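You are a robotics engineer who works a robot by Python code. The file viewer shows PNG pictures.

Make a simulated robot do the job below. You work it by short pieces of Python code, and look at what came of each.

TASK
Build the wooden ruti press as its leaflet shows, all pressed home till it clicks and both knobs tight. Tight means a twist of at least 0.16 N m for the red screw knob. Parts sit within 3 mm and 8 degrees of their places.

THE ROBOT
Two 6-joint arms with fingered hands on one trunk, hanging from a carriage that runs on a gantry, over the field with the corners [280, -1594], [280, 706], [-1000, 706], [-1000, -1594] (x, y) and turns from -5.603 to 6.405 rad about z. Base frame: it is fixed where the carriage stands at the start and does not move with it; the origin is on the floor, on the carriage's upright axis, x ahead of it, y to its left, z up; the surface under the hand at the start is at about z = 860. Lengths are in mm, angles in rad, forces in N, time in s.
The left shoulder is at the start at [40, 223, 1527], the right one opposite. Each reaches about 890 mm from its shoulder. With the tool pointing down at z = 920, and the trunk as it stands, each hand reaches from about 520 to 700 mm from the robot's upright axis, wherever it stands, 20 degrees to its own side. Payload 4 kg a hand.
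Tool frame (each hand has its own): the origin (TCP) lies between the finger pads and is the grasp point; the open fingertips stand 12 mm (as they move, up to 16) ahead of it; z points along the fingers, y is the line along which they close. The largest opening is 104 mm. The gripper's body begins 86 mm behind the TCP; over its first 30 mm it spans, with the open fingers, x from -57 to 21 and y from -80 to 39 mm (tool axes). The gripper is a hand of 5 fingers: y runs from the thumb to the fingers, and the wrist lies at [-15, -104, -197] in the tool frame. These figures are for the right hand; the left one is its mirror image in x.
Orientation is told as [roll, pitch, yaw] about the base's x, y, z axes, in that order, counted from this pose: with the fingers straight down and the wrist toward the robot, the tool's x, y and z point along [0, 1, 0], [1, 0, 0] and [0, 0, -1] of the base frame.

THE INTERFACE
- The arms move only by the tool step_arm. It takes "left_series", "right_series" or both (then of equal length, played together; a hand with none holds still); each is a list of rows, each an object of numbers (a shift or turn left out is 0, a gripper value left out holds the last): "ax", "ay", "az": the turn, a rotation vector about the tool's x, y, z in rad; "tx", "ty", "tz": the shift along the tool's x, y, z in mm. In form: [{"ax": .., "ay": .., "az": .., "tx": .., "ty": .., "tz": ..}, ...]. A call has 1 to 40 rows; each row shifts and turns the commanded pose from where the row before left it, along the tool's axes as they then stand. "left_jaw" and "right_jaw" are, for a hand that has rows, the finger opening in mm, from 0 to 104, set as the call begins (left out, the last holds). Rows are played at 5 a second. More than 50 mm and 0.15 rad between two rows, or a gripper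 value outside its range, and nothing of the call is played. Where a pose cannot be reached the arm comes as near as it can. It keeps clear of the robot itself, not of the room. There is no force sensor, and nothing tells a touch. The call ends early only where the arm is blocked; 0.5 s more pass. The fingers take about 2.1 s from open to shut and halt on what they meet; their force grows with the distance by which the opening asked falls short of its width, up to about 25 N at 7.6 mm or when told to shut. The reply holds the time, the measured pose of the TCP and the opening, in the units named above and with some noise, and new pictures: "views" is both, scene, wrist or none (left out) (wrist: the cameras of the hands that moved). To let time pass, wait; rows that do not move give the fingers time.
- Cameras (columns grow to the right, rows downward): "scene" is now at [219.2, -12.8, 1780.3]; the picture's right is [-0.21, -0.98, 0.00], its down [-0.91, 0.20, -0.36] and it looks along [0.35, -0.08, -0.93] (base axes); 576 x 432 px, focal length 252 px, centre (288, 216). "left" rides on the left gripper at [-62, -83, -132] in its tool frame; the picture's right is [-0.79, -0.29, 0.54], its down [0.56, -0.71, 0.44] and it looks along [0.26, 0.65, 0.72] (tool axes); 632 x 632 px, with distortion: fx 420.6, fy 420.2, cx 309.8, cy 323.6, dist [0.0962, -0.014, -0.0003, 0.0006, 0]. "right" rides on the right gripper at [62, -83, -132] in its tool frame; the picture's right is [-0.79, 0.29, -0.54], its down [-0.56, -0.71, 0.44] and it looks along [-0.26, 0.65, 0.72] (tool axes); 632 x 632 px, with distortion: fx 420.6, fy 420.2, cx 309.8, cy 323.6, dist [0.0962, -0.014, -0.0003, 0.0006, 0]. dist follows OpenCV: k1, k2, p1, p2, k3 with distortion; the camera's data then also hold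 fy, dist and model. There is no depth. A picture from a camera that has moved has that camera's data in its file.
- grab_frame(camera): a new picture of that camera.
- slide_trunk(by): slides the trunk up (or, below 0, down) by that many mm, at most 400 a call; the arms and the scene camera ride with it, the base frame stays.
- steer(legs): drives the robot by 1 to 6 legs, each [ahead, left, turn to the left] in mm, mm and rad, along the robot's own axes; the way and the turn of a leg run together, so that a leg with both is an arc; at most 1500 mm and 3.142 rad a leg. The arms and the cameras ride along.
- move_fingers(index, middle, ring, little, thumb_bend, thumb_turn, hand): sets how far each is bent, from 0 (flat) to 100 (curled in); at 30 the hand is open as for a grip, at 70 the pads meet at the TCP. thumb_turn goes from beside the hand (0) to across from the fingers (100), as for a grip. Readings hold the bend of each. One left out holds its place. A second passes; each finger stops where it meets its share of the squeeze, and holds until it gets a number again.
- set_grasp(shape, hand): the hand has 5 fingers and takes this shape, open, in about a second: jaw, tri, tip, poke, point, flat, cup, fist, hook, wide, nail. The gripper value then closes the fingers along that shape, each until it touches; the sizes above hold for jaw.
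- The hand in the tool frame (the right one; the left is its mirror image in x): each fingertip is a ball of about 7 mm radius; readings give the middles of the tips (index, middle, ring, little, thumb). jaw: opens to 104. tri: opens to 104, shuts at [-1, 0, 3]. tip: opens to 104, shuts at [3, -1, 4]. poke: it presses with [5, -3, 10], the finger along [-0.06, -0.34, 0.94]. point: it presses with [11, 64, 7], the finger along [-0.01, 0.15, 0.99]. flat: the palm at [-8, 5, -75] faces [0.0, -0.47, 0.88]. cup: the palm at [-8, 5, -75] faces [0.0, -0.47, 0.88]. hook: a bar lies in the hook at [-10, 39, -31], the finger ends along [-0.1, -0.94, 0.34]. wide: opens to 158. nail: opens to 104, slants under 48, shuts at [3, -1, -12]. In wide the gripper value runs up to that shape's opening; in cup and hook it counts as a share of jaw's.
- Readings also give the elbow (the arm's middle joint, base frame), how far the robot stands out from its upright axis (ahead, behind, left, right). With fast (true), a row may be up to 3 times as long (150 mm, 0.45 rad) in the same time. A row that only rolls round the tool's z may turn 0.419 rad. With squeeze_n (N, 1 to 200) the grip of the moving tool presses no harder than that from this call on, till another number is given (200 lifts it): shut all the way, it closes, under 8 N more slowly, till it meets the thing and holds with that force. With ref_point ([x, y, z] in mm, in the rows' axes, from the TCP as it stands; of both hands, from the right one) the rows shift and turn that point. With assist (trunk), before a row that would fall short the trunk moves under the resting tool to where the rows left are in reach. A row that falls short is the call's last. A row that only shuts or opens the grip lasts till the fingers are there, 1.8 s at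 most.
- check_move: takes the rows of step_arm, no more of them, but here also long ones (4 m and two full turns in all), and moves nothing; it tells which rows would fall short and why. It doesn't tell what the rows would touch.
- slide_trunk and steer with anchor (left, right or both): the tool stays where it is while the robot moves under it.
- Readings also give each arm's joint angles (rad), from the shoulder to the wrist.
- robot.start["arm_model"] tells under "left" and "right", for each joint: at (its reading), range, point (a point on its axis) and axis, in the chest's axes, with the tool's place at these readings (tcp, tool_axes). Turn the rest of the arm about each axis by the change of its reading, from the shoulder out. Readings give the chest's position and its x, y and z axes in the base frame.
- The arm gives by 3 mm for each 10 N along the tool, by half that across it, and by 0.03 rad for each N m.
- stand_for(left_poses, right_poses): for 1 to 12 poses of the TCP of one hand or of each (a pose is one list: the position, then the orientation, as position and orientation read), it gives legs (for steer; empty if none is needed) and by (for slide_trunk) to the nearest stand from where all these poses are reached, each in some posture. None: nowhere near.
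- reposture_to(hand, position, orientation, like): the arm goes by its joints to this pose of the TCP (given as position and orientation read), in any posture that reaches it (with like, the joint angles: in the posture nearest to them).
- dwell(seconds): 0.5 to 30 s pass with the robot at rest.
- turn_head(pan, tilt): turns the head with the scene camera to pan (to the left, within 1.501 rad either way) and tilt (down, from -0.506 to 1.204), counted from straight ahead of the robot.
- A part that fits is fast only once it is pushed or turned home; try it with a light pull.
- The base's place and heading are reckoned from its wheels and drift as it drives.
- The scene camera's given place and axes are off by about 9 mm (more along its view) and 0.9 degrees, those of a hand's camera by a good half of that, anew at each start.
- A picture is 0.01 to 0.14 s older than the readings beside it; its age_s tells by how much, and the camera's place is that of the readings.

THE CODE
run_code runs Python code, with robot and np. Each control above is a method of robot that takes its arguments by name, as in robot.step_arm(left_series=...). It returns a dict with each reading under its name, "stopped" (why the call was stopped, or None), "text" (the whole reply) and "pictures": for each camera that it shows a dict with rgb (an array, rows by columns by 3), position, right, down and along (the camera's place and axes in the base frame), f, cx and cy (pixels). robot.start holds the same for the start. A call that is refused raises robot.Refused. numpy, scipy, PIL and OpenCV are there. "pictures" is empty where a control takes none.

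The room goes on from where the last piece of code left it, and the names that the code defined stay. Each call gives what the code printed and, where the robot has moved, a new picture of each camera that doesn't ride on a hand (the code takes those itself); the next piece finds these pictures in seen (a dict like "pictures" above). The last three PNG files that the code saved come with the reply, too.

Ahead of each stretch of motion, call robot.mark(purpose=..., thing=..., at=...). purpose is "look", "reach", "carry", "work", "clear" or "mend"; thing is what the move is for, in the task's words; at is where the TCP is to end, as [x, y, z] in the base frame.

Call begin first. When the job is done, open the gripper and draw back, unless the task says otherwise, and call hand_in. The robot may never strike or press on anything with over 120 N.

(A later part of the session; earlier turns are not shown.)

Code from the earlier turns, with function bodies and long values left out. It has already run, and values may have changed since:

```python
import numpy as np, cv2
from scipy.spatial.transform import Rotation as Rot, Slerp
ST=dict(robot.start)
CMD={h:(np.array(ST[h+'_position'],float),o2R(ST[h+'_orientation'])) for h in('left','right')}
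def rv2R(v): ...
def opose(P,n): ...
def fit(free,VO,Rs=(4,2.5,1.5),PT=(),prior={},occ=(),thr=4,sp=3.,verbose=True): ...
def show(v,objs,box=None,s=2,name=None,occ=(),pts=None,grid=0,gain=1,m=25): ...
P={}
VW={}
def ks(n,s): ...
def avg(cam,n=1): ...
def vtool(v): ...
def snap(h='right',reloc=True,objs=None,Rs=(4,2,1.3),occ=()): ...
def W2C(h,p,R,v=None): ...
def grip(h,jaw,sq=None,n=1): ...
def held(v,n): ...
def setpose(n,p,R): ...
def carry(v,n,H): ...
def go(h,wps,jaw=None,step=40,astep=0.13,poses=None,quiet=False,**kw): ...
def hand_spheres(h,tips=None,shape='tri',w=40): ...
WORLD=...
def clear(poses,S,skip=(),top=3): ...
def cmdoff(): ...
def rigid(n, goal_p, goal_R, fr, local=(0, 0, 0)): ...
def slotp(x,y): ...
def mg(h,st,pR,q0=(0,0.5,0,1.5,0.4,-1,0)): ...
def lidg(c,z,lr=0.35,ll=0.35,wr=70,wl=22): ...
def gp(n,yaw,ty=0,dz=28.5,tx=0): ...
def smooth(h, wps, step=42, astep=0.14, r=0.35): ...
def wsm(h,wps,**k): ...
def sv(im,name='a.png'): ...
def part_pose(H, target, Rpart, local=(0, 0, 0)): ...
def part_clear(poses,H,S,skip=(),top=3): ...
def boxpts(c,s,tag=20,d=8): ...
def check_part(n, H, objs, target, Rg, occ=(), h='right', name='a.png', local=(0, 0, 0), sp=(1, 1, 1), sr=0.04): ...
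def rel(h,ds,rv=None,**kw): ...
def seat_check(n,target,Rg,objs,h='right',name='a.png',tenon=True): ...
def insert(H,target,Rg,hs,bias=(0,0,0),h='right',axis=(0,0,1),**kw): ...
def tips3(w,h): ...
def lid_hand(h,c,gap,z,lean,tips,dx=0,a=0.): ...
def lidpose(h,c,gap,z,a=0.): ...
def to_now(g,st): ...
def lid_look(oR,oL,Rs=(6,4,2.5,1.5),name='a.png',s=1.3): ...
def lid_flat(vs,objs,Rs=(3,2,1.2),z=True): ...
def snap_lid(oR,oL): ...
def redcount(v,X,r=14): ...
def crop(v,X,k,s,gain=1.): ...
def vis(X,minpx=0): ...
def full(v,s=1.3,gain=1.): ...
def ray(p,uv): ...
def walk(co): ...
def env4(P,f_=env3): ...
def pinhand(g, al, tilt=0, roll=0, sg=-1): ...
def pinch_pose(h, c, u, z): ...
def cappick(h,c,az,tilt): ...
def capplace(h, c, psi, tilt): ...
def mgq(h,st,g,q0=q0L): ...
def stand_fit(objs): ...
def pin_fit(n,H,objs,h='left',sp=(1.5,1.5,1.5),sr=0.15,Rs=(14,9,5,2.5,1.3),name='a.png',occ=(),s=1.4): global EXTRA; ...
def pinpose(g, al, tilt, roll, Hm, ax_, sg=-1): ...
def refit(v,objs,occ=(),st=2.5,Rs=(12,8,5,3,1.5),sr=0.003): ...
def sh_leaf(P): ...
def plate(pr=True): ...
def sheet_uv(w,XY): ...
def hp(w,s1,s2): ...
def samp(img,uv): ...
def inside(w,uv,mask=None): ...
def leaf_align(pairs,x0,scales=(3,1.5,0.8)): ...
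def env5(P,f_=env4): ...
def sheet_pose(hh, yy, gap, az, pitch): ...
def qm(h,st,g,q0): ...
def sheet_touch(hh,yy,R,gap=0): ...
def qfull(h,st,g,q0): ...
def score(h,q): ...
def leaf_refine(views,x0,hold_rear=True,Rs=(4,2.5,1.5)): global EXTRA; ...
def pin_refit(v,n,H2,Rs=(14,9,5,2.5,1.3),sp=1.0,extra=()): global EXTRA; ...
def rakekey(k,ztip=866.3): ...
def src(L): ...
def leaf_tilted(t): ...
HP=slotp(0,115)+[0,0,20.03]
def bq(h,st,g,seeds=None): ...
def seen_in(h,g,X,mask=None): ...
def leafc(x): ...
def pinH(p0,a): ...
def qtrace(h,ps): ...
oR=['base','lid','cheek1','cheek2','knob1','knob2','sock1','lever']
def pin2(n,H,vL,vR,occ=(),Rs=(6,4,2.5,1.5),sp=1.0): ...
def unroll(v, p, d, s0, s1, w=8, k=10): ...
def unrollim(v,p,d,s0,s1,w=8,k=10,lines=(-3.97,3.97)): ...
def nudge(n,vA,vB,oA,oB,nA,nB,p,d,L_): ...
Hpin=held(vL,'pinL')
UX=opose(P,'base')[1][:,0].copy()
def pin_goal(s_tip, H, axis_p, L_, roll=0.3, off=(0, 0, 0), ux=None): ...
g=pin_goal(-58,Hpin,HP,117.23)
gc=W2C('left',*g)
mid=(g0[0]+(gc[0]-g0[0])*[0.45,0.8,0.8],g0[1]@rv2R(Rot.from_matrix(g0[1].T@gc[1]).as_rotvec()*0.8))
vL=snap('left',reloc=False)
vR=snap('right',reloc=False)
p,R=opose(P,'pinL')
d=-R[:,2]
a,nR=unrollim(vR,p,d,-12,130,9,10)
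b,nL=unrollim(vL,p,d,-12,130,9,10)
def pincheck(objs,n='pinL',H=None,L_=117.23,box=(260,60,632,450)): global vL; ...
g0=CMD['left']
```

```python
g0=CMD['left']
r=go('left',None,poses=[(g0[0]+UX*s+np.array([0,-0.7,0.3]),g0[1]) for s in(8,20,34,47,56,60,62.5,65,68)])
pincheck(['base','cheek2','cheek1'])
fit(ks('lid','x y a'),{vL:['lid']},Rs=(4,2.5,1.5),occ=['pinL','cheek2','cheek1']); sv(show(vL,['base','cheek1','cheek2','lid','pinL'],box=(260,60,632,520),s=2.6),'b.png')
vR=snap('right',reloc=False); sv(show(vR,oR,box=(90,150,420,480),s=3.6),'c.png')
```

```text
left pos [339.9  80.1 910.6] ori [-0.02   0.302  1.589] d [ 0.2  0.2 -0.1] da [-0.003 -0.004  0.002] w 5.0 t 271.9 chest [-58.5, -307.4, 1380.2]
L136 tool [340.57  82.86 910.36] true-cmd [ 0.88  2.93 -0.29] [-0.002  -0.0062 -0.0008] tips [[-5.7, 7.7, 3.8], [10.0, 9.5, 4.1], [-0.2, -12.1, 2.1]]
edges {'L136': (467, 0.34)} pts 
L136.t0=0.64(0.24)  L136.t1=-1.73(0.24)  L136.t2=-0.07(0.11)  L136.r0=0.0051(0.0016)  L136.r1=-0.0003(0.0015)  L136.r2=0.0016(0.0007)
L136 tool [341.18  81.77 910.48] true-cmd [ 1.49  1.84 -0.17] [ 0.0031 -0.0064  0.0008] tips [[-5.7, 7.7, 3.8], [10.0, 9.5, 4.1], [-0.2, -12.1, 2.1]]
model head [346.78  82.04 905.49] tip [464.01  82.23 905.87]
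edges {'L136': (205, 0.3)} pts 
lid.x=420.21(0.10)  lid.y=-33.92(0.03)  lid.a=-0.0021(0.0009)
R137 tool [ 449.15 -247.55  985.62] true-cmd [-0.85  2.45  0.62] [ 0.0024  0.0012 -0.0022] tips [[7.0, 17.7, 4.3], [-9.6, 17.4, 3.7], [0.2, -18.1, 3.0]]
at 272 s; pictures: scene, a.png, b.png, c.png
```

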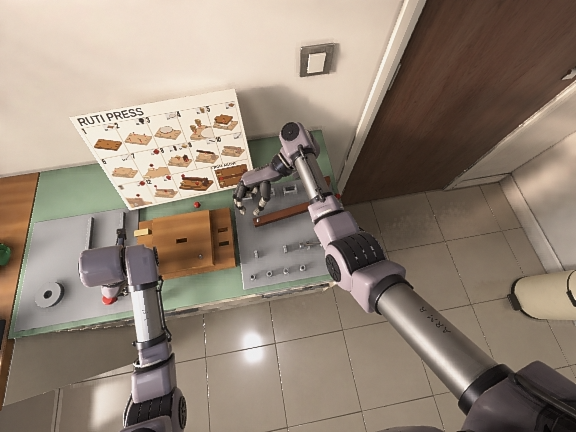

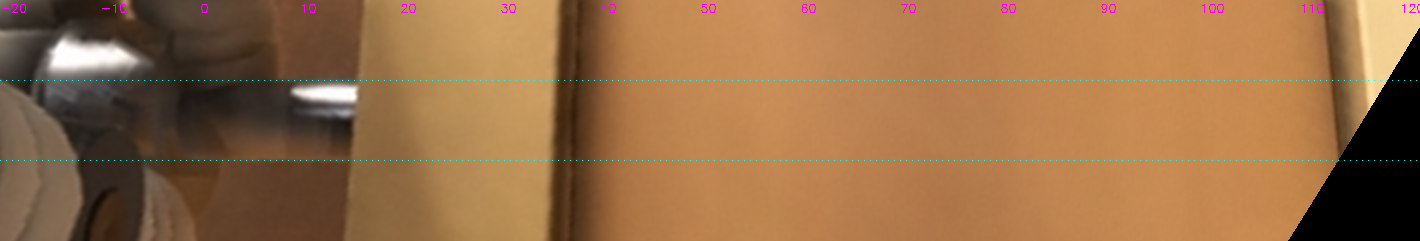

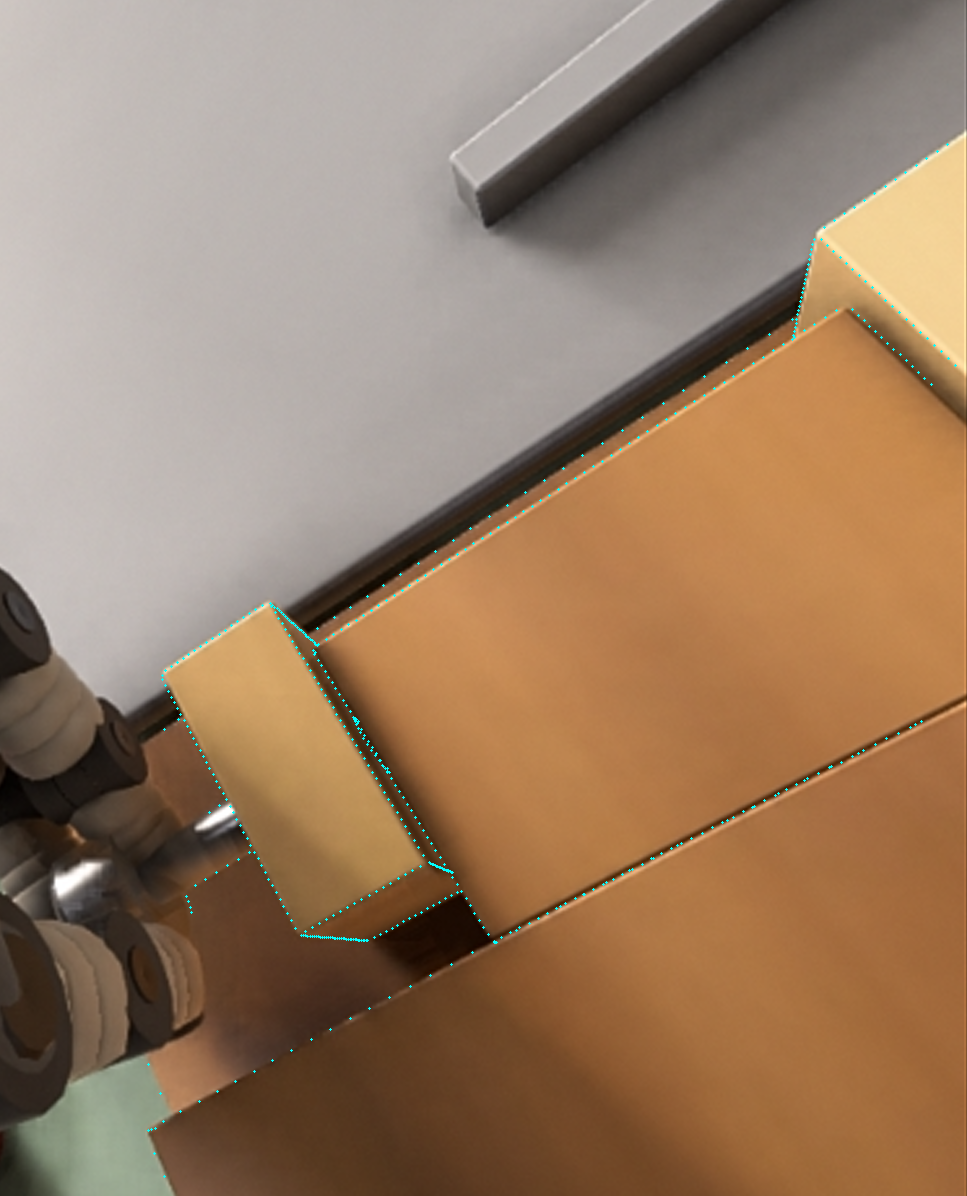

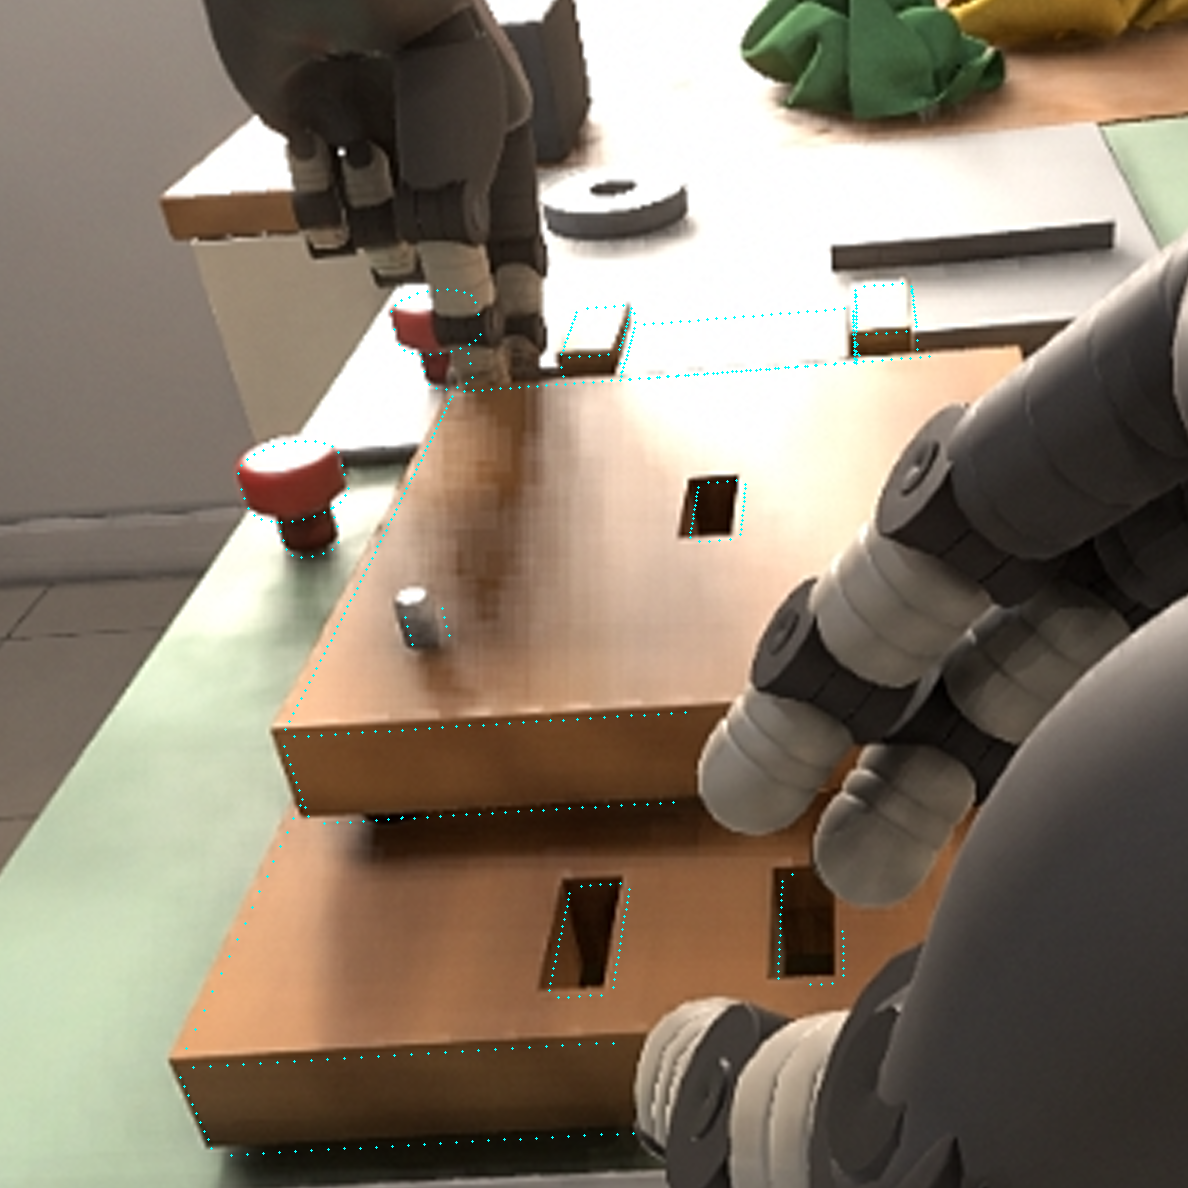

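```python
refit(vR,['base','cheek1','cheek2','knob1','sock1','lever'],occ=['pinL','lid'],st=1.5,Rs=(6,4,2.5,1.3))
fit(ks('lid','x y a'),{vR:['lid'],vL:['lid']},Rs=(4,2.5,1.5),occ=['pinL','cheek2','cheek1'])
vRb=vR
setpose('pinL',*pinH(HP+UX*(346.8-420.42),-UX)); 
if 'pinL' not in WORLD: WORLD.append('pinL')
grip('left',32)
pt,Rt=vtool(vL); Tc=np.array([-6.3,7.5,4.0])
def pushpose(xface,dz=0.): return HP+UX*(xface-7-HP[0])+[0,0,dz]-Rt@Tc,Rt
S0=hand_spheres('left',ST['left_fingertips']); S1=hand_spheres('left',[(-6.3,7.5,4),(10,7.5,4),(26,-5,-65),(42,-7,-71),(0,-8.5,3)])
b1=(pt+[-12,0,0.5],Rt); b2=pushpose(334.8-5,1)
print(b2[0]-pt,clear([b1,b2],S0,top=3),clear([b2,pushpose(354.4)],S1,skip=['pinL'],top=3),clear([b2],S1,top=1))
```

```text
edges {'R137': (574, 0.25)} pts 
R137.t0=1.25(0.27)  R137.t1=-0.32(0.16)  R137.t2=-1.23(0.20)  R137.r0=-0.0005(0.0008)  R137.r1=-0.0030(0.0010)  R137.r2=0.0017(0.0004)
R137 tool [ 450.54 -247.94  984.29] true-cmd [ 0.54  2.06 -0.71] [ 0.0019 -0.0018 -0.0005] tips [[7.0, 17.7, 4.3], [-9.6, 17.4, 3.7], [0.2, -18.1, 3.0]]
edges {'L136': (205, 0.29), 'R137': (237, 0.27)} pts 
lid.x=419.97(0.07)  lid.y=-33.98(0.03)  lid.a=-0.0040(0.0006)
grip None 32.5 [[-7.3, 23.3, 4.3], [10.0, 22.7, 3.8], [-0.4, -24.2, 2.8]] t 274.2
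[-24.66861296  -6.39201102   3.72814869] [(-0.7, 'lid', 14, 0), (5.4, 'pinL', 10, 1), (5.7, 'base', 10, 0)] [(3.4, 'lid', 14, 1), (9.4, 'cheek2', 0, 1), (12.5, 'base', 11, 1)] [(3.8, 'pinL', 10, 0)]
at 274 s; pictures: scene
```

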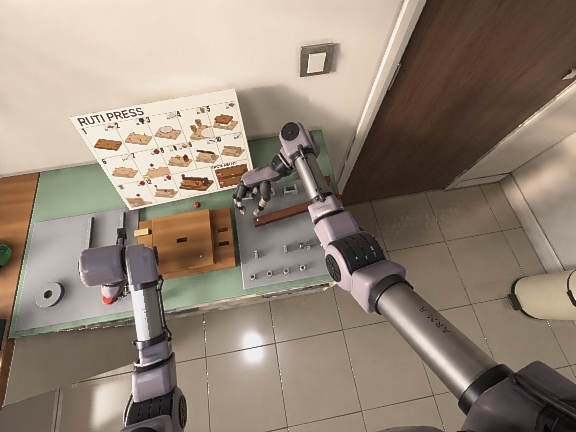

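```python
Tc=np.array([-6.3,5.5,4.0])
b1=(pt+[-12,1,1.5],Rt); b2=pushpose(334.8-5,0)
r=go('left',None,poses=[W2C('left',*b1),W2C('left',*b2)])
grip('left',2)
vL=snap('left',reloc=False); refit(vL,['base','cheek2','lid'],occ=['pinL'],st=1.5,Rs=(6,4,2.5,1.5))
sv(show(vL,['base','cheek2','lid','pinL'],box=(230,200,560,520),s=3.6,gain=1.2),'b.png')
```

```text
left pos [314.3  74.9 913.2] ori [-0.011  0.3    1.591] d [-0.7 -0.6  0.4] da [-0.001  0.004  0.001] w 33.0 t 275.0 chest [-58.3, -308.3, 1380.2]
grip None 0.0 [[-6.0, 5.2, 4.3], [10.1, 1.0, 2.8], [0.3, -3.2, 1.9]] t 276.9
L138 tool [315.04  76.95 913.39] true-cmd [0.05 1.49 0.59] [-0.0006  0.0034 -0.0015] tips [[-6.0, 5.2, 4.3], [10.1, 1.0, 2.8], [0.3, -3.2, 1.9]]
edges {'L138': (540, 0.4)} pts 
L138.t0=0.97(0.23)  L138.t1=0.75(0.22)  L138.t2=-0.06(0.15)  L138.r0=-0.0068(0.0014)  L138.r1=0.0004(0.0014)  L138.r2=0.0031(0.0009)
L138 tool [315.83  76.51 913.07] true-cmd [0.84 1.05 0.27] [-0.0075  0.0038  0.0016] tips [[-6.0, 5.2, 4.3], [10.1, 1.0, 2.8], [0.3, -3.2, 1.9]]
at 277 s; pictures: scene, b.png
```

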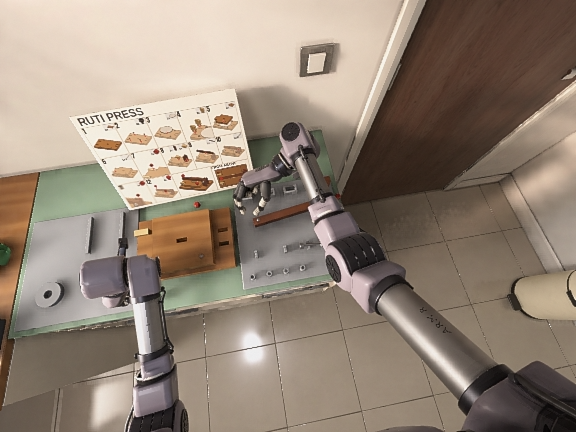

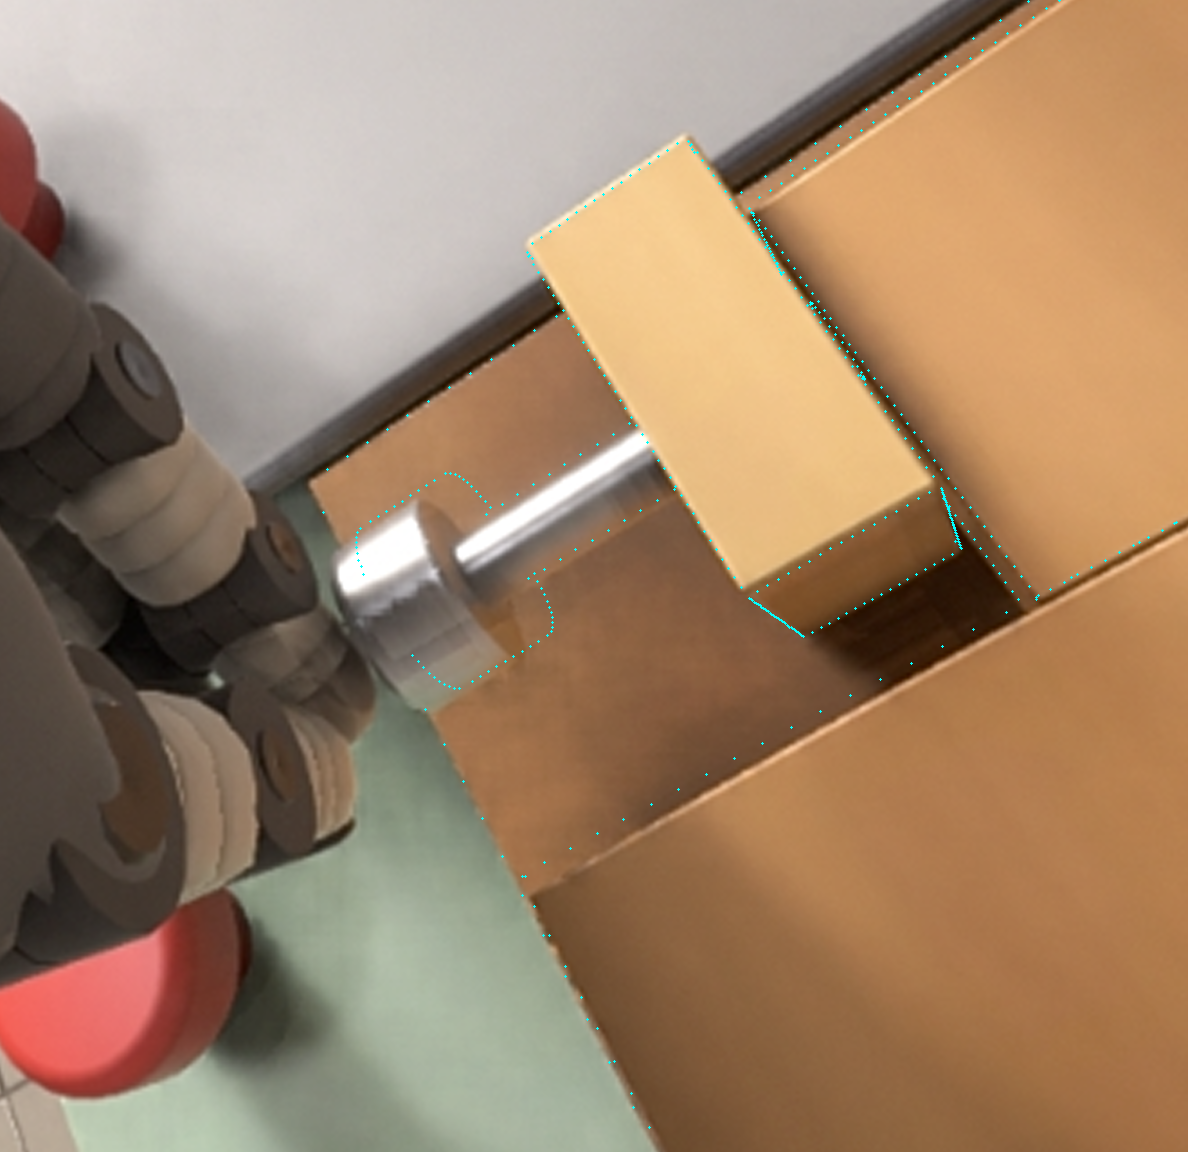

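```python
refit(vL,['base','cheek2'],occ=['pinL','lid'],st=1.5,Rs=(6,4,2.5,1.5))
vR=snap('right',reloc=False); refit(vR,['base','cheek1','cheek2','knob1','sock1','lever'],occ=['pinL','lid'],st=1.5,Rs=(6,4,2.5,1.3))
fit(ks('lid','x y a'),{vR:['lid'],vL:['lid']},Rs=(10,7,4,2.5,1.5),occ=['pinL','cheek2','cheek1'])
P['pinL.x']-=4.5
fit(ks('pinL','x y z'),{vL:['pinL']},Rs=(5,3,1.5),occ=['cheek2','lid'],sp=1.5,prior={'pinL.z':(907,0.5)})
sv(show(vL,['base','cheek2','lid','pinL'],box=(230,200,632,520),s=3.2,gain=1.2),'b.png'); sv(show(vR,oR,box=(90,200,420,480),s=3.6),'c.png')
pl_,Rl_=opose(P,'lid'); print([ (pl_+Rl_@np.array([sx*35,115.21,-11.42])).round(2) for sx in(-1,1)], slotp(-35,115),slotp(35,115))
```

```text
edges {'L138': (328, 0.29)} pts 
L138.t0=0.92(0.28)  L138.t1=-1.13(0.23)  L138.t2=-0.24(0.21)  L138.r0=0.0020(0.0015)  L138.r1=0.0004(0.0017)  L138.r2=0.0034(0.0012)
L138 tool [315.76  75.9  913.25] true-cmd [0.77 0.45 0.46] [0.0014 0.0038 0.0019] tips [[-6.0, 5.2, 4.3], [10.1, 1.0, 2.8], [0.3, -3.2, 1.9]]
R139 tool [ 448.42 -248.03  985.83] true-cmd [-1.58  1.97  0.83] [ 0.0025  0.0014 -0.0022] tips [[7.0, 17.7, 4.3], [-9.6, 17.4, 3.7], [0.2, -18.1, 3.0]]
edges {'R139': (571, 0.25)} pts 
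R139.t0=1.19(0.26)  R139.t1=-0.28(0.16)  R139.t2=-1.20(0.20)  R139.r0=-0.0005(0.0008)  R139.r1=-0.0032(0.0009)  R139.r2=0.0015(0.0004)
R139 tool [ 449.79 -248.39  984.53] true-cmd [-0.21  1.61 -0.47] [ 0.002  -0.0017 -0.0007] tips [[7.0, 17.7, 4.3], [-9.6, 17.4, 3.7], [0.2, -18.1, 3.0]]
edges {'R139': (237, 0.25), 'L138': (171, 0.42)} pts 
lid.x=421.26(0.06)  lid.y=-34.80(0.04)  lid.a=0.0140(0.0007)
edges {'L138': (94, 0.21)} pts 
pinL.x=342.55(0.11)  pinL.y=80.35(0.13)  pinL.z=906.81(0.43)
[array([384.65,  79.91, 907.88]), array([454.64,  80.89, 907.88])] [385.42384738  81.41266745 887.30771603] [455.42370409  81.27102893 887.30771603]
at 277 s; pictures: b.png, c.png
```

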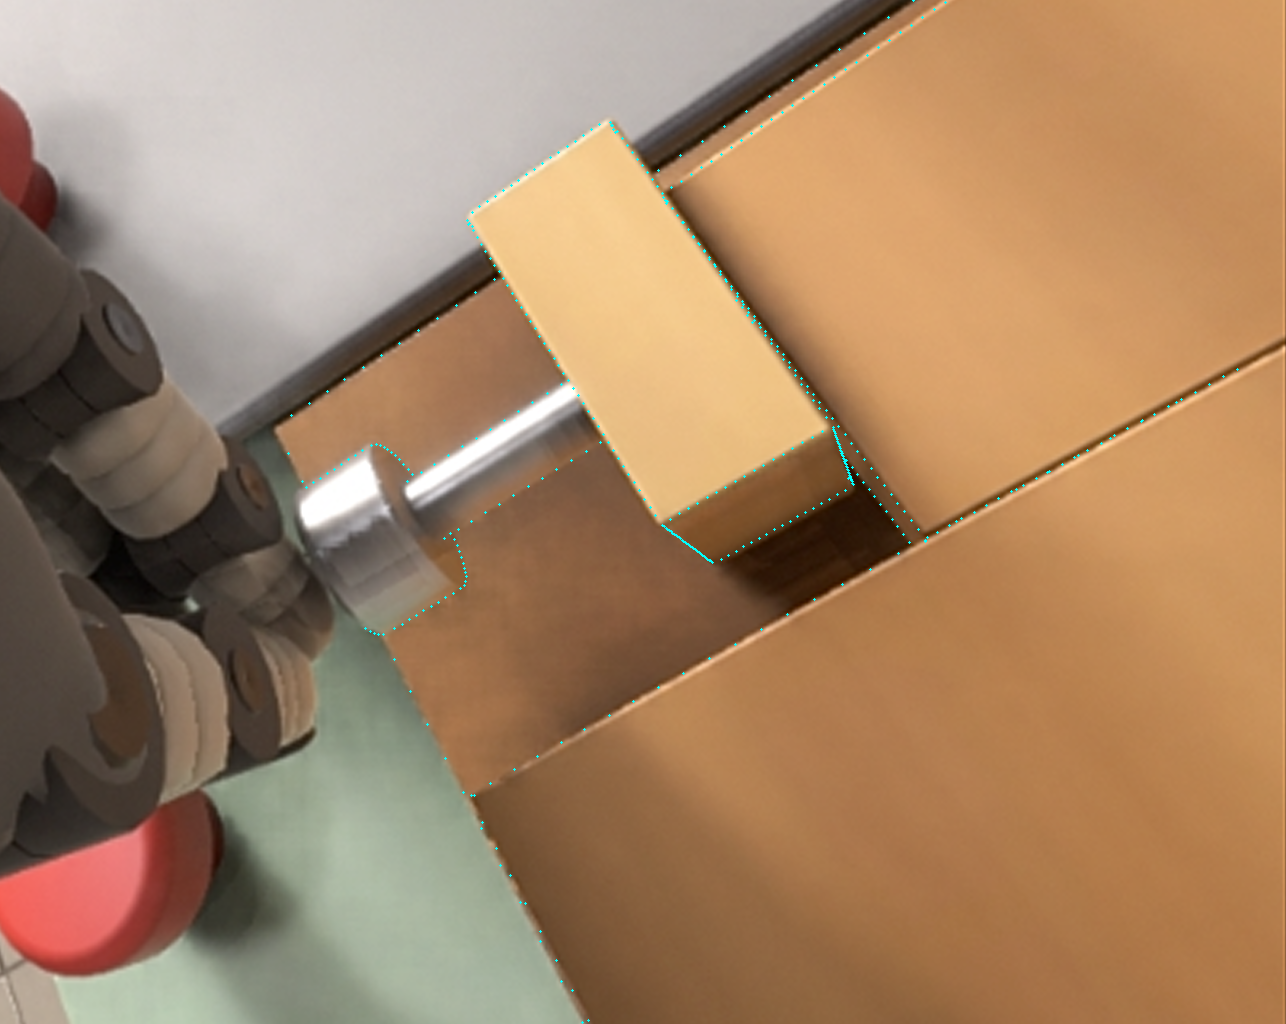

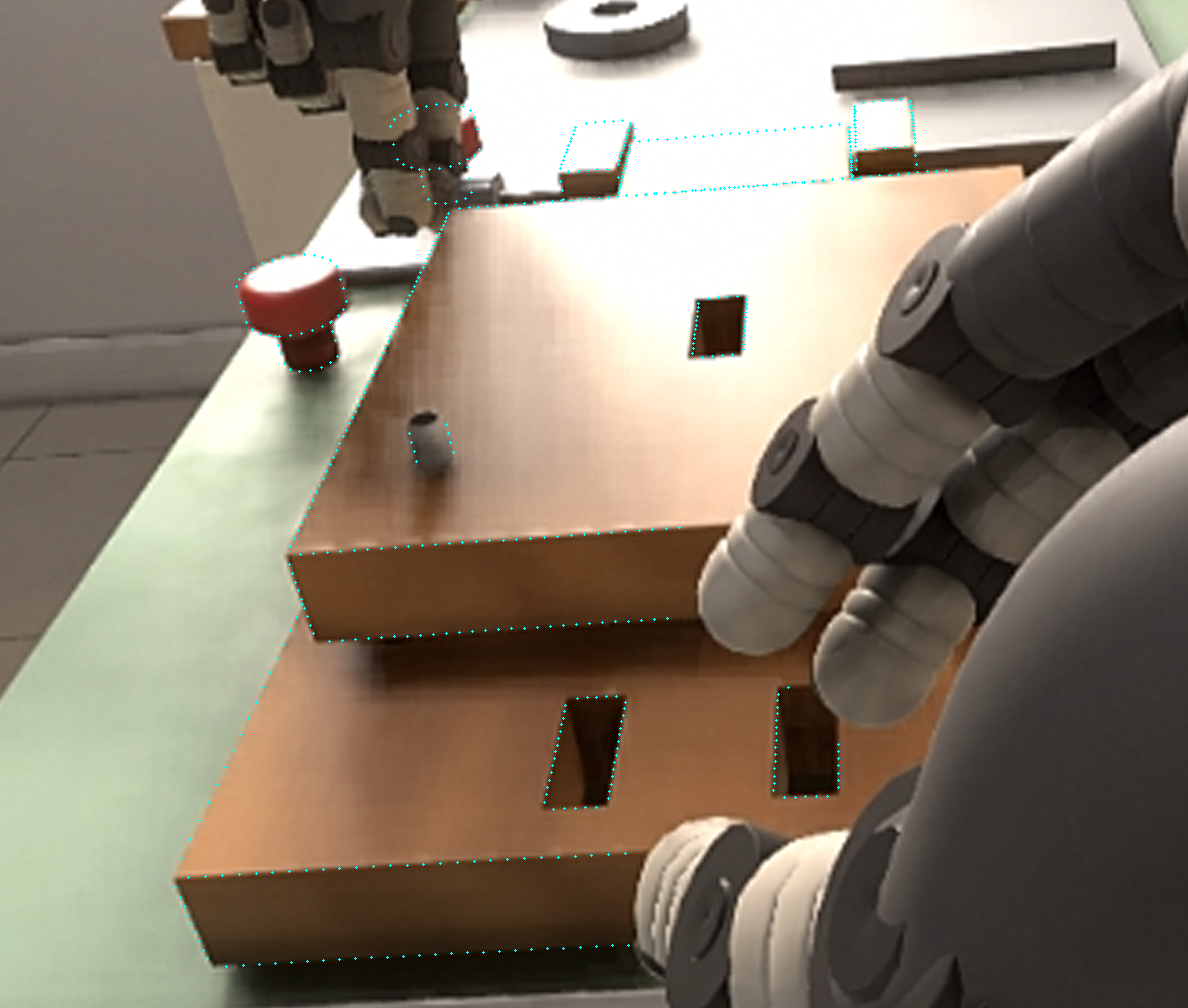

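```python
g0=CMD['left']
r=go('left',None,poses=[(g0[0]+UX*s+np.array([0,0.3,0]),g0[1]) for s in(4,10,16,20,22.5)])
def headcheck(dx,n='pinL',objs=('base','cheek2'),face=366.45,occ=('lid',),ref=None,box=(230,200,560,480)):
    global vL
    P[n+'.x']+=dx
    vL=snap('left',reloc=False); refit(vL,list(objs),occ=[n,*occ],st=1.5,Rs=(6,4,2.5,1.5))
    fit(ks(n,'x y'),{vL:[n]},Rs=(8,5,3,1.5),occ=[objs[1],*occ],sp=1.5)
    print('gap',round(face-P[n+'.x'],2))
    sv(np.hstack([show(vL,[*objs,n],box=box,s=2.6,gain=1.2),show(vL,[],box=box,s=2.6,gain=1.2)]),'b.png')
def basemoved(v0):
    a=VW[v0]['pic']['rgb'].astype(np.float32).mean(2); b=avg('right')['rgb'].astype(np.float32).mean(2)
    o=[]
    for bx in[(360,236,420,262),(225,235,280,256),(130,425,270,475),(110,520,200,580)]:
        A=a[bx[1]:bx[3],bx[0]:bx[2]]; B=b[bx[1]:bx[3],bx[0]:bx[2]]; W=np.eye(2,3,dtype=np.float32)
        try: cv2.findTransformECC(A,B,W,cv2.MOTION_TRANSLATION,(3,60,1e-5),None,3); o.append(W[:,2].round(2).tolist())
        except Exception as e: o.append(None)
    print('shift px (lid far, cheek, base corner, tray):',o)
headcheck(20); basemoved(vR)
```

```text
left pos [336.7  75.5 913.8] ori [-0.011  0.3    1.591] d [-0.8 -0.2  1. ] da [-0.001  0.004  0.001] w 0.0 t 278.8 chest [-58.3, -308.4, 1380.2]
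L140 tool [337.8   77.35 913.7 ] true-cmd [0.3  1.64 0.91] [ 0.0001  0.0032 -0.0021] tips [[-6.0, 5.2, 4.3], [9.6, 0.0, 2.2], [-0.2, -1.9, 1.8]]
edges {'L140': (304, 0.29)} pts 
L140.t0=1.12(0.24)  L140.t1=-0.64(0.27)  L140.t2=-0.39(0.18)  L140.r0=0.0028(0.0017)  L140.r1=0.0012(0.0014)  L140.r2=0.0039(0.0013)
L140 tool [338.57  76.87 913.51] true-cmd [1.08 1.16 0.71] [0.0028 0.0044 0.0019] tips [[-6.0, 5.2, 4.3], [9.6, 0.0, 2.2], [-0.2, -1.9, 1.8]]
edges {'L140': (41, 0.21)} pts 
pinL.x=363.72(0.22)  pinL.y=80.54(0.07)
gap 2.73
shift px (lid far, cheek, base corner, tray): [[-0.05000000074505806, -0.009999999776482582], None, [0.11999999731779099, -0.019999999552965164], [0.019999999552965164, -0.12999999523162842]]
at 279 s; pictures: scene, b.png
```

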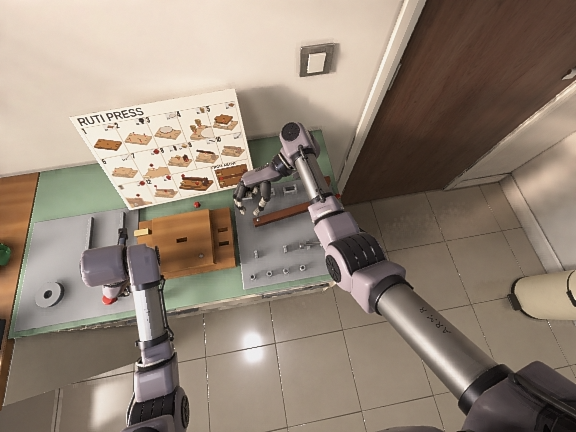

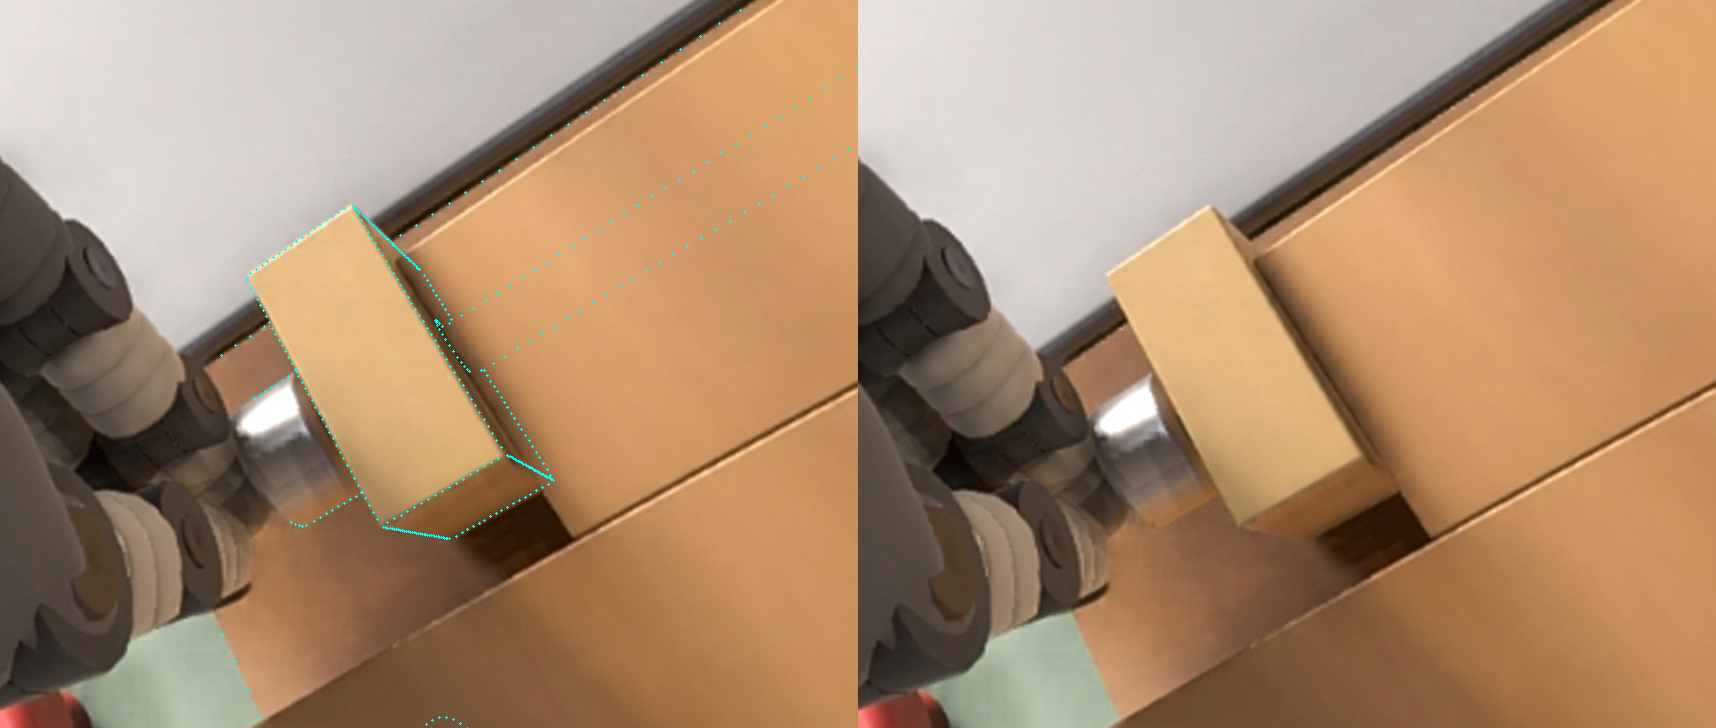

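```python
g0=CMD['left']
r=go('left',None,poses=[(g0[0]+UX*s,g0[1]) for s in(2,4,5.7)])
headcheck(2.5); basemoved(vR)
```

```text
left pos [341.5  76.5 913.4] ori [-0.009  0.298  1.591] d [-1.7  0.8  0.6] da [0.    0.006 0.   ] w 0.0 t 279.7 chest [-58.5, -308.4, 1380.2]
L141 tool [342.7   77.96 912.12] true-cmd [-0.5   2.27 -0.68] [0.0002 0.005  0.0011] tips [[-6.0, 5.2, 4.3], [9.6, 0.0, 2.2], [-0.2, -1.9, 1.8]]
edges {'L141': (300, 0.38)} pts 
L141.t0=0.50(0.25)  L141.t1=-0.94(0.30)  L141.t2=1.05(0.20)  L141.r0=0.0021(0.0019)  L141.r1=0.0000(0.0015)  L141.r2=0.0007(0.0013)
L141 tool [343.16  77.29 913.26] true-cmd [-0.03  1.59  0.46] [0.0023 0.0051 0.0018] tips [[-6.0, 5.2, 4.3], [9.6, 0.0, 2.2], [-0.2, -1.9, 1.8]]
edges {'L141': (20, 0.14)} pts 
pinL.x=366.89(0.25)  pinL.y=80.50(0.09)
gap -0.44
shift px (lid far, cheek, base corner, tray): [[-0.05999999865889549, -0.07000000029802322], [-23.5, 18.559999465942383], [0.25, -0.05000000074505806], [0.3100000023841858, -0.09000000357627869]]
at 280 s; pictures: scene, b.png
```

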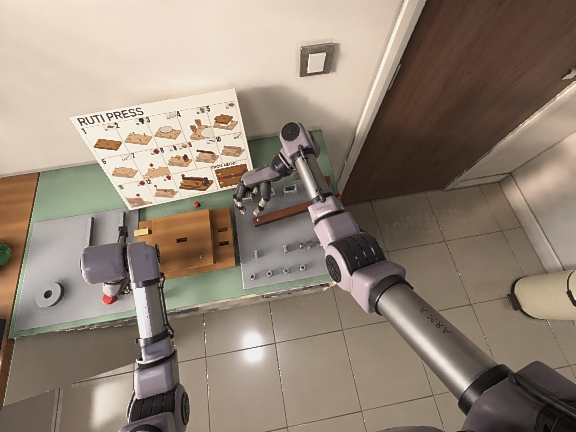

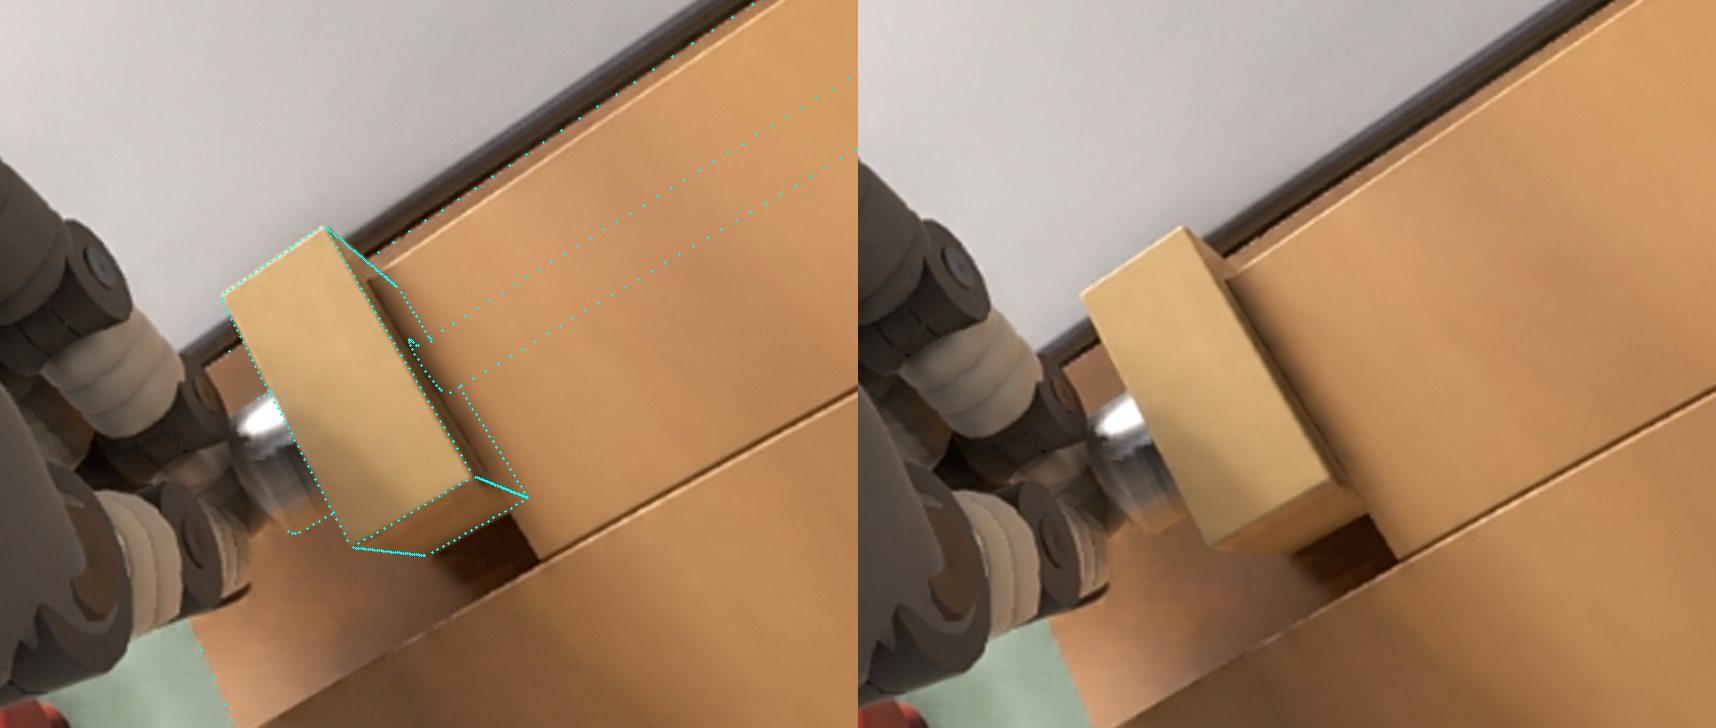

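```python
g0=CMD['left']
r=go('left',None,poses=[(g0[0]+UX*s,g0[1]) for s in(1.3,2.5)])
headcheck(0); 
vR2=snap('right',reloc=False); refit(vR2,['knob1','sock1','lever'],occ=['pinL','lid'],st=1.5,Rs=(6,4,2.5,1.3))
def imshift(v0,v1,boxes):
    a=VW[v0]['pic']['rgb'].astype(np.float32).mean(2); b=VW[v1]['pic']['rgb'].astype(np.float32).mean(2); o=[]
    for bx in boxes:
        A=a[bx[1]:bx[3],bx[0]:bx[2]]; B=b[bx[1]:bx[3],bx[0]:bx[2]]; W=np.eye(2,3,dtype=np.float32)
        try: cv2.findTransformECC(A,B,W,cv2.MOTION_TRANSLATION,(3,60,1e-5),None,3); o.append([round(float(k),2) for k in W[:,2]])
        except Exception as e: o.append(None)
    return o
BX=[(318,228,350,252),(315,200,410,230),(275,275,305,305),(130,425,270,475),(110,520,200,580)]
print('far cheek, rail, lid slot, base corner, tray',imshift(vR,vR2,BX))
sv(np.vstack([show(vR,[],box=(180,200,400,300),s=6),show(vR2,[],box=(180,200,400,300),s=6)]),'c.png')
```

```text
left pos [342.   75.6 912.4] ori [-0.009  0.3    1.593] d [-3.7 -0.1 -0.4] da [-0.002  0.006  0.002] w 0.0 t 280.3 chest [-58.6, -306.6, 1380.4]
L142 tool [343.18  78.52 912.19] true-cmd [-2.51  2.83 -0.61] [-0.0015  0.0071  0.001 ] tips [[-6.0, 5.2, 4.3], [9.6, 0.0, 2.2], [-0.2, -1.9, 1.8]]
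edges {'L142': (293, 0.42)} pts 
L142.t0=0.70(0.27)  L142.t1=-1.04(0.34)  L142.t2=1.76(0.20)  L142.r0=0.0009(0.0021)  L142.r1=-0.0013(0.0016)  L142.r2=0.0005(0.0015)
L142 tool [344.05  77.57 913.9 ] true-cmd [-1.64  1.88  1.1 ] [-0.0006  0.0058  0.0015] tips [[-6.0, 5.2, 4.3], [9.6, 0.0, 2.2], [-0.2, -1.9, 1.8]]
edges {'L142': (19, 0.18)} pts 
pinL.x=366.85(0.33)  pinL.y=80.68(0.10)
gap -0.4
R143 tool [ 446.7  -249.06  984.72] true-cmd [-3.3   0.94 -0.28] [ 0.0007  0.002  -0.001 ] tips [[7.0, 17.7, 4.3], [-9.6, 17.4, 3.7], [0.2, -18.1, 3.0]]
edges {'R143': (328, 0.24)} pts 
R143.t0=1.93(0.33)  R143.t1=0.51(0.25)  R143.t2=-0.28(0.33)  R143.r0=0.0012(0.0013)  R143.r1=-0.0026(0.0014)  R143.r2=0.0016(0.0006)
R143 tool [ 448.73 -248.44  984.55] true-cmd [-1.27  1.56 -0.45] [ 0.0018 -0.0005  0.0007] tips [[7.0, 17.7, 4.3], [-9.6, 17.4, 3.7], [0.2, -18.1, 3.0]]
far cheek, rail, lid slot, base corner, tray [[0.99, -0.39], [0.74, -0.36], [0.89, -0.29], [0.89, -0.41], [1.64, -0.38]]
at 280 s; pictures: scene, b.png, c.png
```

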